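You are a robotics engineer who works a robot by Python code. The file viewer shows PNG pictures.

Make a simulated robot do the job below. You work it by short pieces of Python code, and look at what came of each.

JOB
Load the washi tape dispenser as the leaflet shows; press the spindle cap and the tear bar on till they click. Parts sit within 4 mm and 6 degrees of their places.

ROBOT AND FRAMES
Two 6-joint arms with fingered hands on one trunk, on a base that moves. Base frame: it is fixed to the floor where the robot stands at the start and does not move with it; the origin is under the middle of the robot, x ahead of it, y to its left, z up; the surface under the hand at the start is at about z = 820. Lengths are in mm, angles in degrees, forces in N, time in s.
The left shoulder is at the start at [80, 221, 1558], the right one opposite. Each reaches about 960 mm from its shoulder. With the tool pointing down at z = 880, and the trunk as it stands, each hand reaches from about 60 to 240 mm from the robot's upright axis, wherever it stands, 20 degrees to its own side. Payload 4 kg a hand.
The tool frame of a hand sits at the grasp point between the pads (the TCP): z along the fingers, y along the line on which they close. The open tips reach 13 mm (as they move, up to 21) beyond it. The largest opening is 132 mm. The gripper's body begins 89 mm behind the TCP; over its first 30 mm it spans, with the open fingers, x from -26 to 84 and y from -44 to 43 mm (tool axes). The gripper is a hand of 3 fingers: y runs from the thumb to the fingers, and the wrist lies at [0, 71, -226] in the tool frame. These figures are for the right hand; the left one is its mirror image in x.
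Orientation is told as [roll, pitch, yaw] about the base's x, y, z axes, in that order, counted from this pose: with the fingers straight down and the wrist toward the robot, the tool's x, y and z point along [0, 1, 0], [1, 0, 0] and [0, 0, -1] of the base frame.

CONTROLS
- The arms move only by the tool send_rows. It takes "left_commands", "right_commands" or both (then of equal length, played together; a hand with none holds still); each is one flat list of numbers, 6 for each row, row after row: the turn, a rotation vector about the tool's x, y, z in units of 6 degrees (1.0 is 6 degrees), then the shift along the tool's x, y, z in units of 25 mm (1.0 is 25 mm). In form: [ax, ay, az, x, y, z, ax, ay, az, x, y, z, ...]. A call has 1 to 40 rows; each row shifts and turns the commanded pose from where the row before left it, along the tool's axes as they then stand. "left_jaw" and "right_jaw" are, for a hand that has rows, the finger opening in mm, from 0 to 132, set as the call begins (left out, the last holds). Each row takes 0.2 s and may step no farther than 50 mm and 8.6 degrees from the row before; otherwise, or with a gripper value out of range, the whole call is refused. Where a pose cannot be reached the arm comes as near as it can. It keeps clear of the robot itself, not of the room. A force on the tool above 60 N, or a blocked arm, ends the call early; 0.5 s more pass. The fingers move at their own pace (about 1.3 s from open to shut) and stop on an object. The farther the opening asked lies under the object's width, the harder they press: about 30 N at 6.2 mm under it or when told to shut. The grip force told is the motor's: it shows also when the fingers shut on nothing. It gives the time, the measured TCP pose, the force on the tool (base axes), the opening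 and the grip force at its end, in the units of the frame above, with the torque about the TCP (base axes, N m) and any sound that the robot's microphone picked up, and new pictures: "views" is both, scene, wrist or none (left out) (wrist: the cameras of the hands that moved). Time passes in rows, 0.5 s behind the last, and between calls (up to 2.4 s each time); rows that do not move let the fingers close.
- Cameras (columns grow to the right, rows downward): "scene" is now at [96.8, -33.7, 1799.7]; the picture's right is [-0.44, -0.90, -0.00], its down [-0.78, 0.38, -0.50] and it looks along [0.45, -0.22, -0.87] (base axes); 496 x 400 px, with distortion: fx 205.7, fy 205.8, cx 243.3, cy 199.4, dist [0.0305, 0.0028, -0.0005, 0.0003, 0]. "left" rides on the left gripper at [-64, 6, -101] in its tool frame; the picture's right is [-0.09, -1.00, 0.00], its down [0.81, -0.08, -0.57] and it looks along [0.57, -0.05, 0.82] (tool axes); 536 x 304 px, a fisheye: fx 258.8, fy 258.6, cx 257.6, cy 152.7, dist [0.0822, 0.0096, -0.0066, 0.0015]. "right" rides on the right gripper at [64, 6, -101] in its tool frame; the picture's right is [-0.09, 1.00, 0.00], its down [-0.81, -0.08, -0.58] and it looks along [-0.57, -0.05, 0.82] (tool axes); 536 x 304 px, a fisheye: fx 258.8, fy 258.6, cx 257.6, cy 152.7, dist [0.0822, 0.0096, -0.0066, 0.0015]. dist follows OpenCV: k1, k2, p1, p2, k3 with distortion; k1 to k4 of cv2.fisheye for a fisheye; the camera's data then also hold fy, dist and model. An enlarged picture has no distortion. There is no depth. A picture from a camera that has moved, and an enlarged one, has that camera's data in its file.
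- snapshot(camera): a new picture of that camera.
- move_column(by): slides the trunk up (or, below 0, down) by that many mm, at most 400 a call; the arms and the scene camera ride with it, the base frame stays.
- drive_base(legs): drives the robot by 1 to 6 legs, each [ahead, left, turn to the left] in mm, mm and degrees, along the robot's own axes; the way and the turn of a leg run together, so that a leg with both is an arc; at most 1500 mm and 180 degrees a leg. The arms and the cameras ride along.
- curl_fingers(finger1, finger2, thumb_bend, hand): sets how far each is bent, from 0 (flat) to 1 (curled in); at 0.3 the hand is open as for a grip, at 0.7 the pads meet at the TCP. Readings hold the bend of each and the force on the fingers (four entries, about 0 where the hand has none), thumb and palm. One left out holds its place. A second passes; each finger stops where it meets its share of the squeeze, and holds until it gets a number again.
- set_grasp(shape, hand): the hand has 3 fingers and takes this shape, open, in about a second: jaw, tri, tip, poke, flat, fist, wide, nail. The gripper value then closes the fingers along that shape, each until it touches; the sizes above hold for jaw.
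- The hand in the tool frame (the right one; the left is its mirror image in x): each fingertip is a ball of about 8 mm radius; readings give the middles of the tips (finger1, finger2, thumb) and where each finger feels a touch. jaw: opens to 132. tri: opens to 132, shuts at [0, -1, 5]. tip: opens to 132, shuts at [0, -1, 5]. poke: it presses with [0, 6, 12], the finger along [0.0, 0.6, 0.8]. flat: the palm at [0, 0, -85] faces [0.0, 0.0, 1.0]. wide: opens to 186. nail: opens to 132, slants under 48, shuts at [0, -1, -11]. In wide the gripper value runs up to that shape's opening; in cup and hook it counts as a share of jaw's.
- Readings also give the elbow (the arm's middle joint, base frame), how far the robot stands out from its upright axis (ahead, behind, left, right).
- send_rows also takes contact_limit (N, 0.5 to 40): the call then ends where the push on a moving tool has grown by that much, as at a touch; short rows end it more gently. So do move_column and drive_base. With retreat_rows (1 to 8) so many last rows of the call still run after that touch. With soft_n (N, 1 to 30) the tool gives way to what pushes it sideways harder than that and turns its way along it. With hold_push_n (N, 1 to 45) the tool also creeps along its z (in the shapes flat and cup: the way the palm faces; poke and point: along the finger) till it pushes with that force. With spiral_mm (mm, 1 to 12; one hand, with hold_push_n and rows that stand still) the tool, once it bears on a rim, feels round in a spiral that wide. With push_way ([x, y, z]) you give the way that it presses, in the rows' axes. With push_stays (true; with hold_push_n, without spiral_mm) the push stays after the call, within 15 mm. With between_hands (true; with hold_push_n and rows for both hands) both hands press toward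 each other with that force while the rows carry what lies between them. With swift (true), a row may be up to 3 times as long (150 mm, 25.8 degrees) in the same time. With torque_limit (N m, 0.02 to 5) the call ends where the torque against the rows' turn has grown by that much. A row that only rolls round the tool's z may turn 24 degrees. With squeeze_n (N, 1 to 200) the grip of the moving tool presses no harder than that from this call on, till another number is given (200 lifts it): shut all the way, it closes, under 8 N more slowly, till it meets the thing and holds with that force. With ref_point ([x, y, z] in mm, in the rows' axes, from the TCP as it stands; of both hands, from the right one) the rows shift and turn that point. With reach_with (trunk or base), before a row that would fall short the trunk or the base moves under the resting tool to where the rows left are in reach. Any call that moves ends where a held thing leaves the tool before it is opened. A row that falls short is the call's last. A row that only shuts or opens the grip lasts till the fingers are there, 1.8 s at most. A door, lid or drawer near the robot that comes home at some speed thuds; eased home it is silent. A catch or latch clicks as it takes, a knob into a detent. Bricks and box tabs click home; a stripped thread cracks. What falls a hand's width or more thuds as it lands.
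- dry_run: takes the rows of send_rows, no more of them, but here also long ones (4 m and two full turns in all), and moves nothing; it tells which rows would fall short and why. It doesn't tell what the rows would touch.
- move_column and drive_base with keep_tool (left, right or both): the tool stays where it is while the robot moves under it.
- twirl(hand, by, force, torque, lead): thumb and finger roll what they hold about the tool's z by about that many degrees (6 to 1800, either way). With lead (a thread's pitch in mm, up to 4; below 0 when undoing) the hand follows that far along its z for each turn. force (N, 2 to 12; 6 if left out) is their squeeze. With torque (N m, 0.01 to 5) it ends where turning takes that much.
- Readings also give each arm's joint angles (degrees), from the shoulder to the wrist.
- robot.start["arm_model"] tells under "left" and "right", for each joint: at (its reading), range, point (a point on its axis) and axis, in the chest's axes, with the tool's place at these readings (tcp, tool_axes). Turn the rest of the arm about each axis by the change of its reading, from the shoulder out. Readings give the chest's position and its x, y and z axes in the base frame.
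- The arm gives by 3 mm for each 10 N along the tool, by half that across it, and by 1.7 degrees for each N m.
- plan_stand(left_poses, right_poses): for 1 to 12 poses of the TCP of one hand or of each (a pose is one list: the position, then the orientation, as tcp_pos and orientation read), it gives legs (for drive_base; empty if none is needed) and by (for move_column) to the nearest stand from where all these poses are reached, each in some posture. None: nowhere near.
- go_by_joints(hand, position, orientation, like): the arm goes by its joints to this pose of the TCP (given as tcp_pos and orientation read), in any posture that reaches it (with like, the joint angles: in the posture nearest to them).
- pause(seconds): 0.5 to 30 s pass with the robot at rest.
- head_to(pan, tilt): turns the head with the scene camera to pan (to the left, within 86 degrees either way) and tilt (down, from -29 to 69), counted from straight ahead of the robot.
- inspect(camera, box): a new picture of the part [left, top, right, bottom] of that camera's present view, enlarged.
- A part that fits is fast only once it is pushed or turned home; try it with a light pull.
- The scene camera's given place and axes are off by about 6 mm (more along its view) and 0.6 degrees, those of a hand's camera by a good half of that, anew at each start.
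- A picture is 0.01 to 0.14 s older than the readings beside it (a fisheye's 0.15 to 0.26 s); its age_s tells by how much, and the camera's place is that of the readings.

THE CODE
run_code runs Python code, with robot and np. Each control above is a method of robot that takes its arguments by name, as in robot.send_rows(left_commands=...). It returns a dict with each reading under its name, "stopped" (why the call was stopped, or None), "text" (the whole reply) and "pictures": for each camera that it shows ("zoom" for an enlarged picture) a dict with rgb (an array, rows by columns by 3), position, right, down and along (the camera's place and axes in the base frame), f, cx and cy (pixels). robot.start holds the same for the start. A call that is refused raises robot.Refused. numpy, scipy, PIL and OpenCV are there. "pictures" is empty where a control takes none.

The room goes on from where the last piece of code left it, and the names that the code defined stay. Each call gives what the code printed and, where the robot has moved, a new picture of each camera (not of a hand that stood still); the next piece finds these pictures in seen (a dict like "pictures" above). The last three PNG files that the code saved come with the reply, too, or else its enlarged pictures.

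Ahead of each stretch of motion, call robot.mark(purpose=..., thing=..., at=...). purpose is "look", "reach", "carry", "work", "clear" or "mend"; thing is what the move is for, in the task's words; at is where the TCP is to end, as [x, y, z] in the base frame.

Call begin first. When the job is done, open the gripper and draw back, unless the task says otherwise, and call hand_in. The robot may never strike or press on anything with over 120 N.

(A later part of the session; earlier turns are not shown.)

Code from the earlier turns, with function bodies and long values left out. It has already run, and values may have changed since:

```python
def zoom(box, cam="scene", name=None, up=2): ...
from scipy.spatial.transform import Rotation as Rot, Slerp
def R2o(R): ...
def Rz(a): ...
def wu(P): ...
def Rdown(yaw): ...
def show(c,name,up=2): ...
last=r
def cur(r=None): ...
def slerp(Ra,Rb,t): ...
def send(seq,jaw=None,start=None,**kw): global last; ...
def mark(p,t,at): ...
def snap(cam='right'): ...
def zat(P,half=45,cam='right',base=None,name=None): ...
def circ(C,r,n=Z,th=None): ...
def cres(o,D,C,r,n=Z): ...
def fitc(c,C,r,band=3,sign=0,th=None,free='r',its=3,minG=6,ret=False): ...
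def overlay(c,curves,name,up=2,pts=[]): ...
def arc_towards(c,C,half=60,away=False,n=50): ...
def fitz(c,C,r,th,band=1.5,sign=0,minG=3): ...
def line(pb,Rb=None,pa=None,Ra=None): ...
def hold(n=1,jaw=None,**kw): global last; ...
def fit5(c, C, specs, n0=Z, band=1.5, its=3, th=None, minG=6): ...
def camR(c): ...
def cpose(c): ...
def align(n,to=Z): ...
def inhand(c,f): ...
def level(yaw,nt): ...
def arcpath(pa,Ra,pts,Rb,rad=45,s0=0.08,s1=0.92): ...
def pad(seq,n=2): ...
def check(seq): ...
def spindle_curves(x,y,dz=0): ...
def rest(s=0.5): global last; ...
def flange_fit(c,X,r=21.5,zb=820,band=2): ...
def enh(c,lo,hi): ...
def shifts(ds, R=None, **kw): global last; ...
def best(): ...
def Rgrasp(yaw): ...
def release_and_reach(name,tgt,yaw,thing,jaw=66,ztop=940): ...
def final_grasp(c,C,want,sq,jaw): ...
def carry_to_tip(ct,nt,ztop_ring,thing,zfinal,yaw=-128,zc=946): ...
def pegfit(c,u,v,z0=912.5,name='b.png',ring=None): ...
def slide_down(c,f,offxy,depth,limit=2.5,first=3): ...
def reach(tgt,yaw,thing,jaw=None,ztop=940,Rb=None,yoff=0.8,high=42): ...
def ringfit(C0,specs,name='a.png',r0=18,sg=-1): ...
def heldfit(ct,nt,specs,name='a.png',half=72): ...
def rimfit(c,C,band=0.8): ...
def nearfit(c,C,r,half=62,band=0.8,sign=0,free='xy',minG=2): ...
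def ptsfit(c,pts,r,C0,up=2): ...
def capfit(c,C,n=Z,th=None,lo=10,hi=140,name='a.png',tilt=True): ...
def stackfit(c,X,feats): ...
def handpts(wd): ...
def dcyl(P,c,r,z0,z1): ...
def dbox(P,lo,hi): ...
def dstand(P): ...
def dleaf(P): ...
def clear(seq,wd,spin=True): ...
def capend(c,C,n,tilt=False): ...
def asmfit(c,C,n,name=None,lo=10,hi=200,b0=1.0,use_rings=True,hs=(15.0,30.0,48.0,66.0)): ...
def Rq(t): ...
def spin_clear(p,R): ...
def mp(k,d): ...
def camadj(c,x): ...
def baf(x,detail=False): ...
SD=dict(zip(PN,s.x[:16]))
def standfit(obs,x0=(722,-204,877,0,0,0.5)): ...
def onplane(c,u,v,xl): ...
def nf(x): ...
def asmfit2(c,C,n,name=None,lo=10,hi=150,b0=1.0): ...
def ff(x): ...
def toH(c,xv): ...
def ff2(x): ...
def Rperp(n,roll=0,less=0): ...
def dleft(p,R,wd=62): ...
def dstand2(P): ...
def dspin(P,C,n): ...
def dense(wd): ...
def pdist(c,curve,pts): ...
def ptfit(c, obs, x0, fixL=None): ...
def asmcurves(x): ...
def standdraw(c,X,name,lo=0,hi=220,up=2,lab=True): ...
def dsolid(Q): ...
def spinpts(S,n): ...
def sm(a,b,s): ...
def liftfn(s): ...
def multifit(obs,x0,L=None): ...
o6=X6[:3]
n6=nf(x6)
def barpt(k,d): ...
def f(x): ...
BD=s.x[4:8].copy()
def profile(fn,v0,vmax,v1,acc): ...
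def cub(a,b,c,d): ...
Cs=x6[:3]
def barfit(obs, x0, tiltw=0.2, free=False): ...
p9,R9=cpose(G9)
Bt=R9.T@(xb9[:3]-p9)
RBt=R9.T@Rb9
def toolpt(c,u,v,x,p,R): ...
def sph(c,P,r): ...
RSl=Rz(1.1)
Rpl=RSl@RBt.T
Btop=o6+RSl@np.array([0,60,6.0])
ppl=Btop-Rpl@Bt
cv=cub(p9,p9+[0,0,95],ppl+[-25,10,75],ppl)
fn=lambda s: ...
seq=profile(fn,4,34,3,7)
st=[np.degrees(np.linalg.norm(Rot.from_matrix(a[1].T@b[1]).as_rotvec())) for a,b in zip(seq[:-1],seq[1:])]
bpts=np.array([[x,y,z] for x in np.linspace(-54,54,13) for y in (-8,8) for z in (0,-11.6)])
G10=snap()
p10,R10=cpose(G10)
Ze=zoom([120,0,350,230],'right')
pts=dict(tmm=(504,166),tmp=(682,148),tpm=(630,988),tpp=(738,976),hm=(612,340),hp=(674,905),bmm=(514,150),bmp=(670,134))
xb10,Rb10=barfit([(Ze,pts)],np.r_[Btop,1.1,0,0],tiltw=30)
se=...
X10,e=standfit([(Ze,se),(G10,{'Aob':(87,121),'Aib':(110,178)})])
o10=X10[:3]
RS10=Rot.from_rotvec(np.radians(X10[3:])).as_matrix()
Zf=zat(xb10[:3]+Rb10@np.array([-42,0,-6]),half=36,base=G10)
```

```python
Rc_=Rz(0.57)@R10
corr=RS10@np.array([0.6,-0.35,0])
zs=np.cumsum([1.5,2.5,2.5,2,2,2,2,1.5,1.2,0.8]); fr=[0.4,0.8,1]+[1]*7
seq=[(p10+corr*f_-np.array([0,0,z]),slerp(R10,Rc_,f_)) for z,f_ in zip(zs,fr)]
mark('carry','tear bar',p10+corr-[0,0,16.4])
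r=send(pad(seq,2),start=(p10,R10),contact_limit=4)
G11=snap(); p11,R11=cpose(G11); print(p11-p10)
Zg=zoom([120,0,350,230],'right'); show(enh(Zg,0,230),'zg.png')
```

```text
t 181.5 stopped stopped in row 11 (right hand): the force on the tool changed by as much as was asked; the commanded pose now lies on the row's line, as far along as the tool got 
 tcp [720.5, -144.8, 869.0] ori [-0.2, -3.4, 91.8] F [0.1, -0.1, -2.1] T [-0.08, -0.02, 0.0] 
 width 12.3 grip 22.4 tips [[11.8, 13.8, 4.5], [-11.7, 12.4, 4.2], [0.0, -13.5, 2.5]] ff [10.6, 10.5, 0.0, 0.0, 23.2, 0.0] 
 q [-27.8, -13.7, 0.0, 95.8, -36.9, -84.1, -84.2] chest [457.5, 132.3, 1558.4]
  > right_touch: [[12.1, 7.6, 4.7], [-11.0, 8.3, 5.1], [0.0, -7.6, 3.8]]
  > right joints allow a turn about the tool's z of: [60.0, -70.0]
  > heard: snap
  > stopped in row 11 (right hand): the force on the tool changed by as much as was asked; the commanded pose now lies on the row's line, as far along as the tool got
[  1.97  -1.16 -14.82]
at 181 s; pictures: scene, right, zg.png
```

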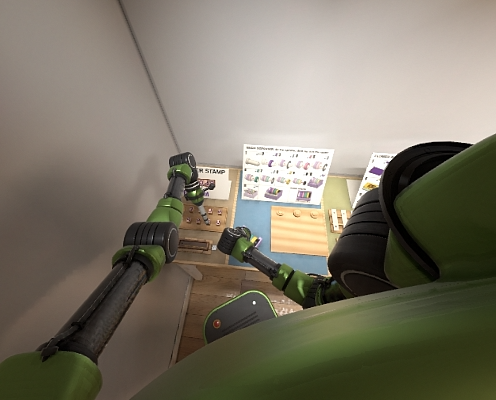

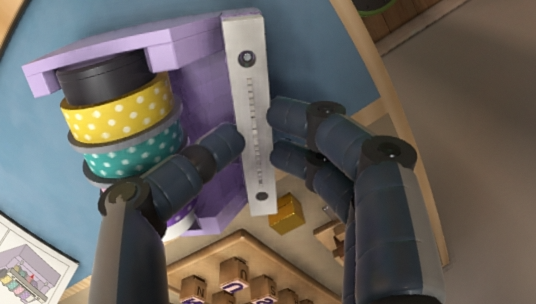

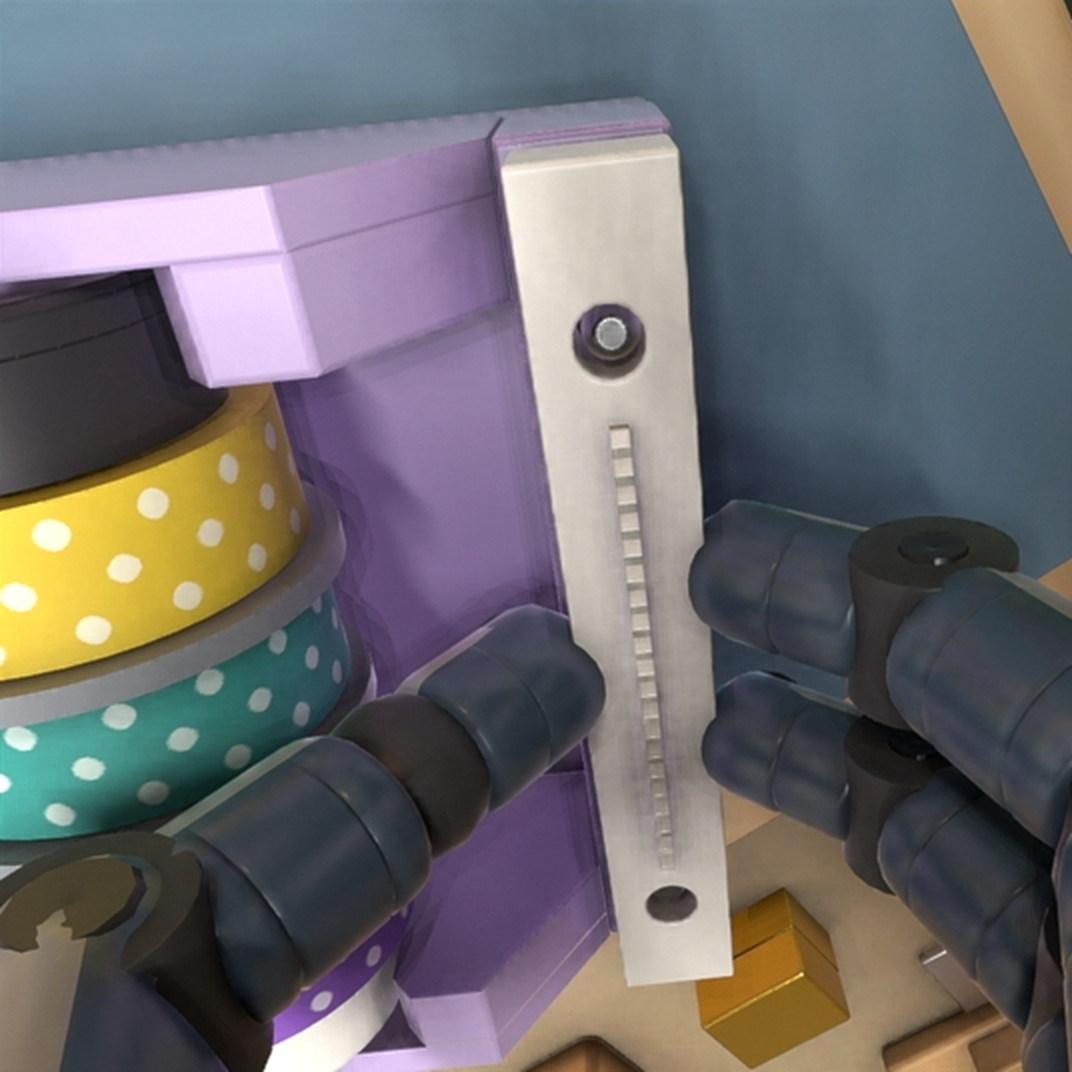

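```python
pts=dict(tmm=(501,167),tmp=(680,148),tpm=(627,986),tpp=(734,975),hm=(609,341),hp=(672,903),bmm=(511,151),bmp=(667,135))
xb11,Rb11=barfit([(Zg,pts)],np.r_[Btop-[0,0,16],1.1,0,0],tiltw=30)
se={'Aof':(270,185),'Apf':(288,252),'Aif':(321,374),'Alpf':(169,266),'Alif':(210,388),'Awi':(490,135),'Awo':(670,119),'Apin':(610,333),'Bof':(501,1063),'Bpf':(494,1043),'Bif':(481,991),'Blif':(410,999),'Blpf':(428,1051),'Bwi':(612,931)}
X11,e=standfit([(Zg,se)]); print(X11,e)
o11=X11[:3]; RS11=Rot.from_rotvec(np.radians(X11[3:])).as_matrix()
for s_ in (-1,1): print('hole bottom',(xb11[:3]+Rb11@np.array([s_*38,0,-11.55])-o11)@RS11)
print('rel rot',np.degrees(Rot.from_matrix(RS11.T@Rb11).as_rotvec()))
print(last['text'][-600:])
```

```text
bar [ 721.26 -145.36  869.16    1.5     0.19   -0.24] px 0.792774865308207
[ 722.09 -204.94  880.13   -0.2    -0.18    1.07] 1.3063685366196418
hole bottom [-37.74  59.42 -22.37]
hole bottom [ 38.26  59.99 -22.28]
rel rot [ 0.39 -0.06  0.43]
3.7, 0.0, 95.8, -36.9, -84.1, -84.2]
right_elbow: [383.5, -102.5, 1183.5]
right joints allow a turn about the tool's z of: [60.0, -70.0]
trunk travel left (down, up): [-811.0, 29.0]
robot x, y, heading: [453.8, 134.2, -24.9]
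stands out: [702.0, 290.0, 315.0, 319.0]
chest position: [457.5, 132.3, 1558.4]
chest axes: [[0.9068, -0.4215, -0.0024], [0.4215, 0.9068, 0.0007], [0.0019, -0.0016, 1.0]]
head pan, tilt: [-26.1, 59.9]
heard: snap
stopped in row 11 (right hand): the force on the tool changed by as much as was asked; the commanded pose now lies on the row's line, as far along as the tool got
at 181 s; pictures: none, as the robot has not moved
```

```python
mark('work','tear bar',p11)
r=shifts([[0,0,-1.5]]*3+[[0,0,0]]*2,R11,contact_limit=20)
r=shifts([[0,0,2.0],[0,0,2.0],[0,0,1.0]]+[[0,0,0]]*3,R11)
G12=snap(); p12,R12=cpose(G12); print(p12-p11)
Zh=zoom([120,0,350,230],'right'); show(enh(Zh,0,230),'zh.png')
```

```text
t 182.6 stopped None 
 tcp [719.7, -144.6, 869.9] ori [-0.4, -3.2, 91.8] F [-1.5, 0.3, 9.1] T [-0.22, 0.02, -0.03] 
 width 12.4 grip 22.2 tips [[11.8, 13.8, 4.5], [-11.7, 12.4, 4.2], [0.0, -13.5, 2.5]] ff [11.6, 11.2, 0.0, 0.0, 28.1, 0.0] 
 q [-27.8, -13.6, 0.0, 95.5, -37.1, -83.9, -84.0] chest [457.6, 133.2, 1559.0]
  > right_mean force: [-1.88, 0.91, 8.92]
  > right_touch: [[12.0, 7.8, 5.2], [-11.3, 8.1, 4.9], [-0.3, -8.2, 4.7]]
  > right joints allow a turn about the tool's z of: [60.0, -70.0]
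t 183.9 stopped None 
 tcp [721.0, -144.4, 870.4] ori [-0.3, -3.3, 91.8] F [0.6, 0.8, -3.9] T [-0.01, 0.02, 0.01] 
 width 12.3 grip 21.9 tips [[11.8, 13.8, 4.5], [-11.7, 12.4, 4.2], [0.0, -13.5, 2.5]] ff [11.1, 10.8, 0.0, 0.1, 22.4, 0.1] 
 q [-27.8, -13.7, 0.0, 95.9, -36.9, -84.1, -84.2] chest [457.5, 132.1, 1558.6]
  > right_mean force: [0.11, 0.58, -3.06]
  > right_touch: [[12.3, 8.0, 5.1], [-10.8, 7.9, 4.6], [0.1, -8.0, 3.8]]
  > right joints allow a turn about the tool's z of: [60.0, -70.0]
[ 0.01 -0.03  0.11]
at 184 s; pictures: scene, zh.png
```

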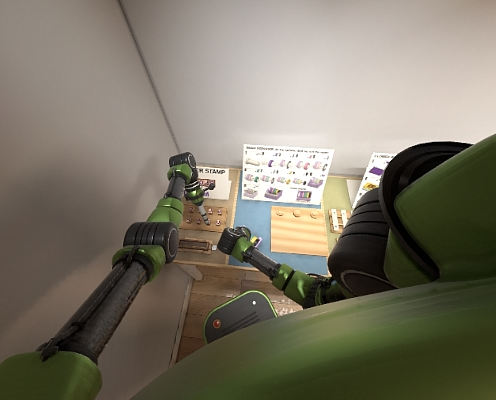

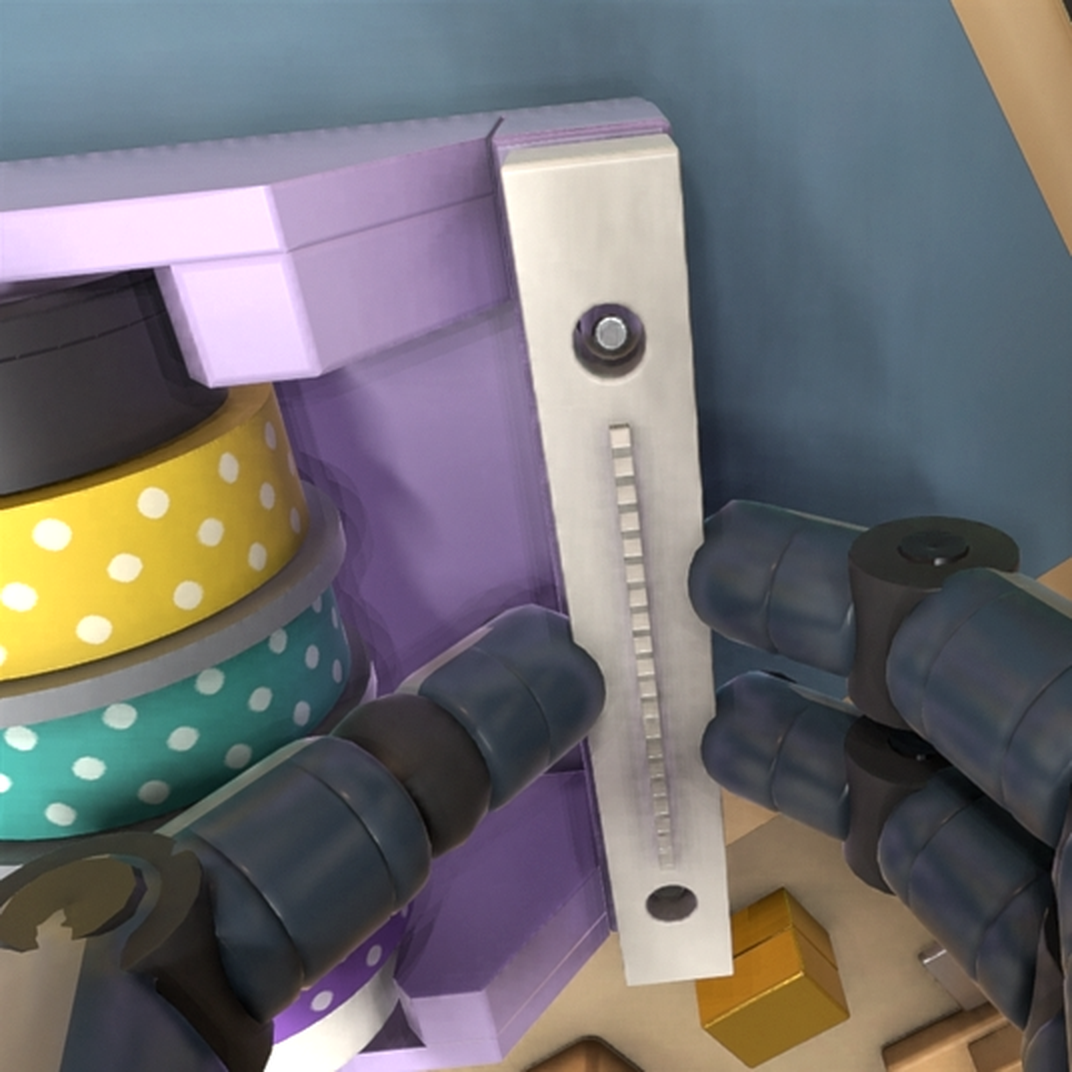

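```python
pend=np.array([575.,-285.,990.]); Rend2=Rdown(55)
mark('clear','tear bar',pend)
r=shifts([[0,0,-0.5],[0,0.8,2],[0,1,6],[0,1.5,12],[0,1.5,15],[0,1,12]],R12,jaw=21)
pa,Ra=cur()
cv=cub(pa,pa+[0,0,55],pend+[45,45,0],pend)
fn=lambda s:(cv(s),slerp(Ra,Rend2,0.5*s+0.5*sm(0,1,s)))
seq=profile(fn,10,34,5,8)
st=[np.degrees(np.linalg.norm(Rot.from_matrix(a[1].T@b[1]).as_rotvec())) for a,b in zip(seq[:-1],seq[1:])]; print(np.round(st,1)); J=check(seq)
cl=[]
for p,R in seq:
    hp=handpts(100); P=p+hp[:,:3]@R.T; cl.append(min((dspin(P,Cs,n6)-hp[:,3]).min(),(dstand2(P)-hp[:,3]).min()))
print(np.round(cl))
if max(st)<8.5 and min(cl)>8:
    r=send(pad(seq,2),jaw=100)
Zs=zoom([224,222,270,262],'scene','sc.png')
```

```text
t 186.4 stopped None 
 tcp [722.3, -138.2, 917.1] ori [-0.2, -3.4, 91.8] F [-0.2, 1.1, -0.3] T [0.0, 0.02, 0.02] 
 width 20.4 grip 0.1 tips [[11.8, 17.9, 4.8], [-12.0, 18.1, 5.3], [-0.5, -19.9, 3.2]] ff [0.1, 0.0, 0.0, 0.1, 0.0, 0.1] 
 q [-29.0, -14.9, 0.0, 105.0, -36.6, -91.1, -88.0] chest [457.3, 132.1, 1558.7]
  > right joints allow a turn about the tool's z of: [40.0, -70.0]
[2.8 4.5 5.6 5.3 5.  4.7 3.7 2.4 1.3 0.5]
rows 11 margins [ 78.7   41.4   23.86 123.76  13.4   76.18] err 0.010275742496344598 min|q6| 92.46600653682147
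[ 15.  30.  45.  67.  85.  84.  88.  94. 101. 107. 108.]
t 189.1 stopped None 
 tcp [575.4, -285.8, 989.8] ori [0.1, 0.0, 55.1] F [0.5, -0.1, -0.6] T [0.03, 0.0, 0.02] 
 width 100.7 grip 0.0 tips [[12.6, 57.4, 4.5], [-12.1, 57.7, 4.7], [-1.0, -58.7, 4.0]] ff [0.1, 0.0, 0.1, 0.0, 0.1, 0.1] 
 q [10.5, -25.2, 0.0, 123.8, -40.4, -96.3, -96.0] chest [457.7, 132.8, 1557.8]
  > right_mean force: [-0.16, -0.67, 0.18]
  > right joints allow a turn about the tool's z of: [30.0, -40.0]
at 189 s; pictures: scene, right, sc.png
```

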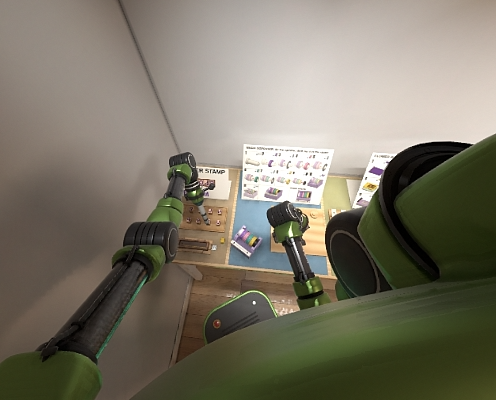

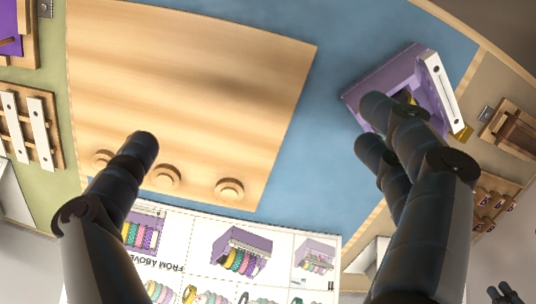

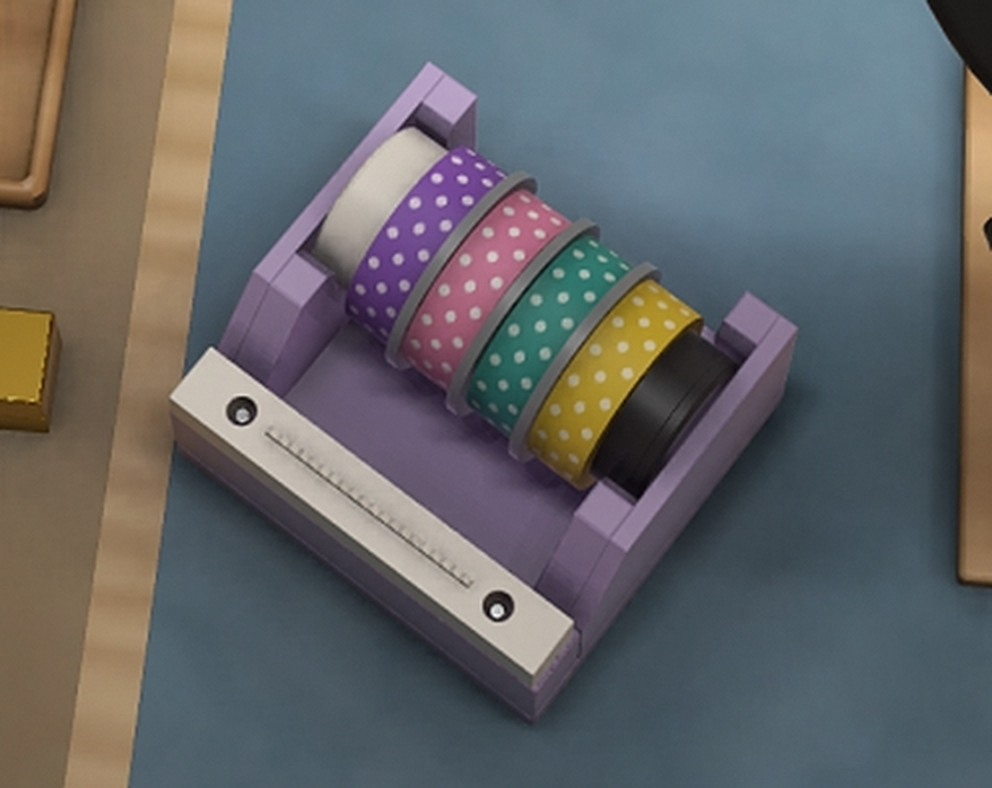

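```python
zoom([238,140,340,212],'scene','leaf.png')
zoom([170,160,370,290],'scene','table.png')
show(robot.start['pictures']['scene'],'start.png')
```

```text
at 189 s; pictures: leaf.png, table.png, start.png
```

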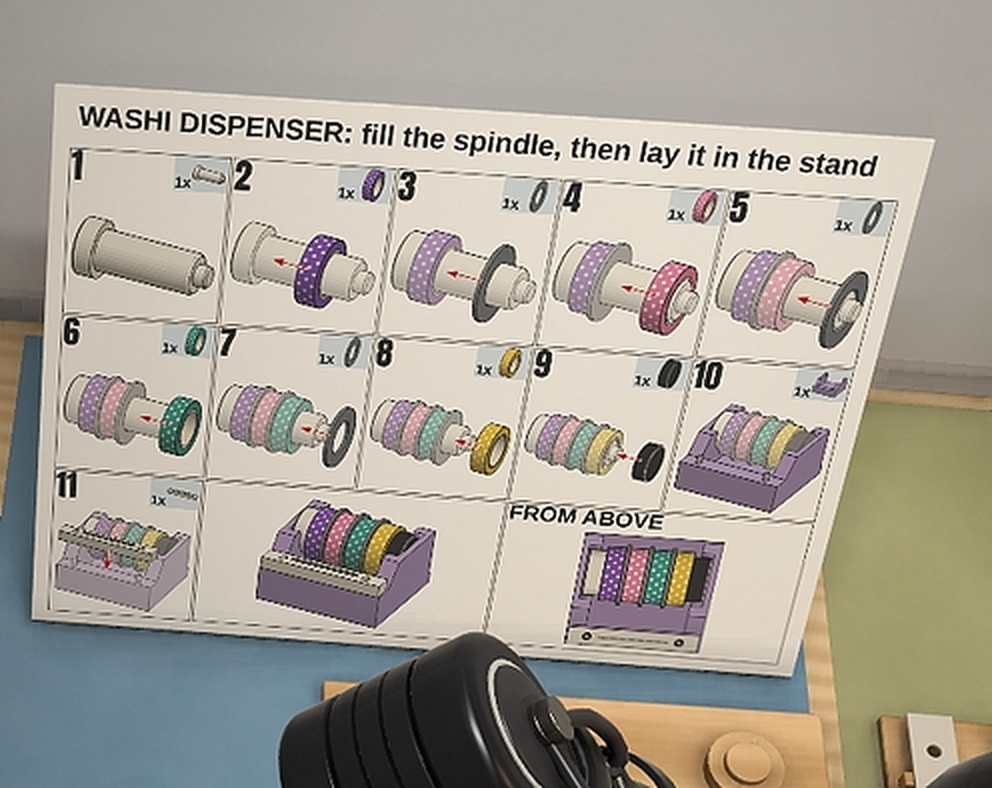

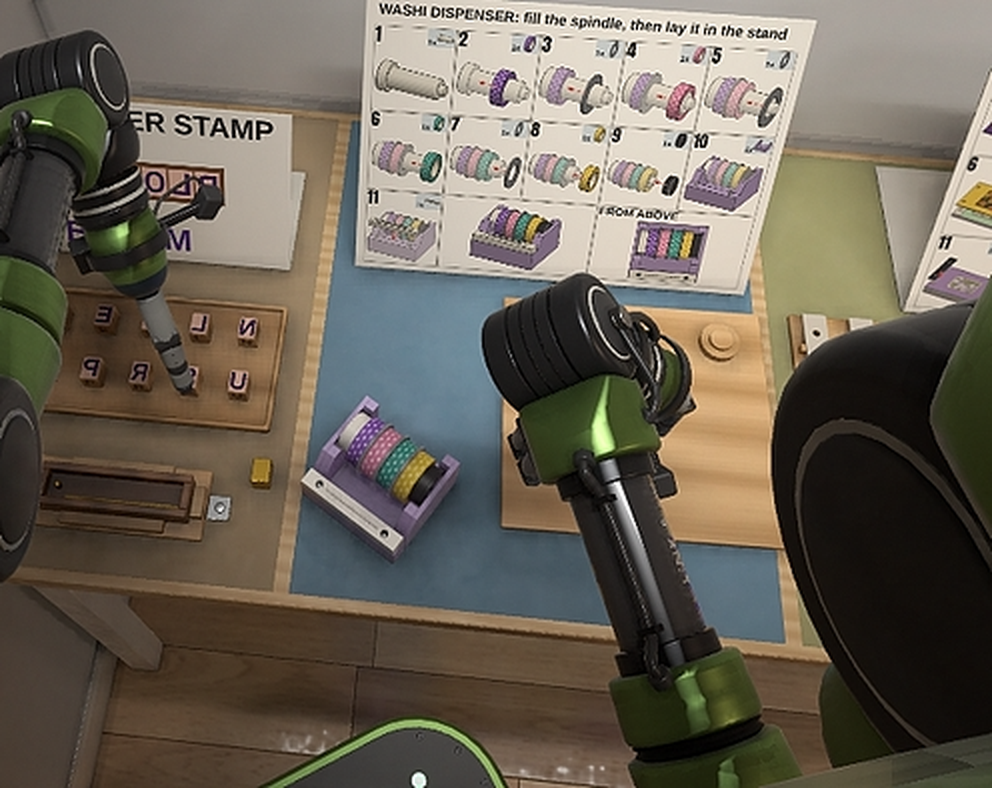

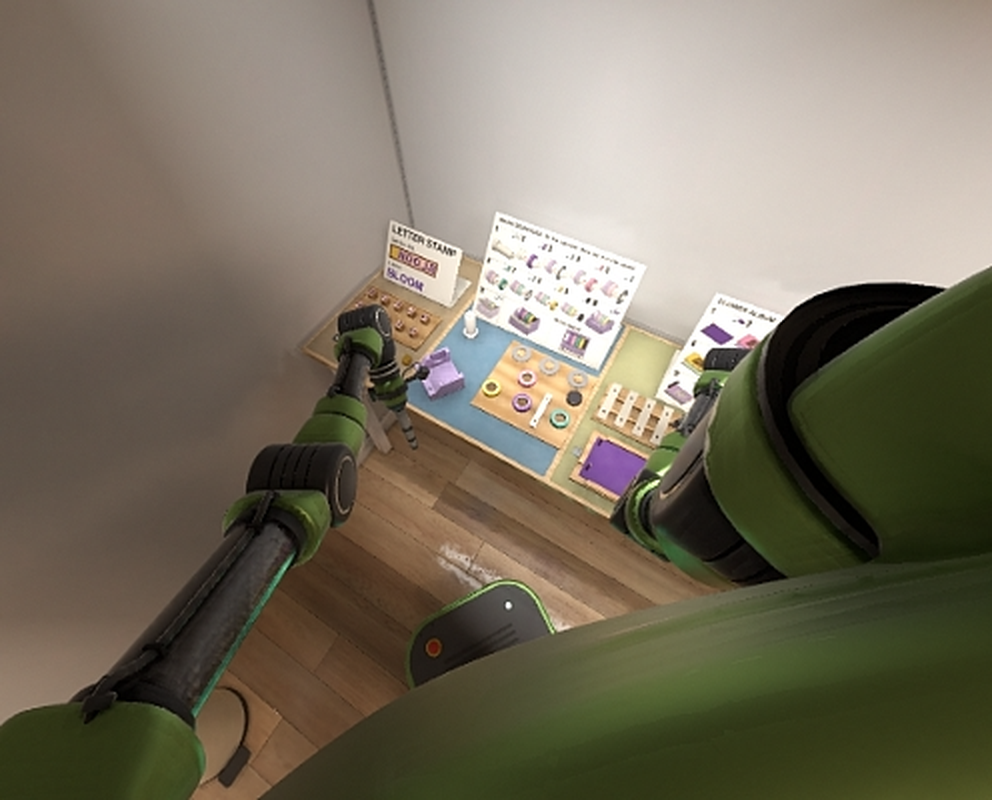

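Request:
hand_in()

```text
Handed in.
```

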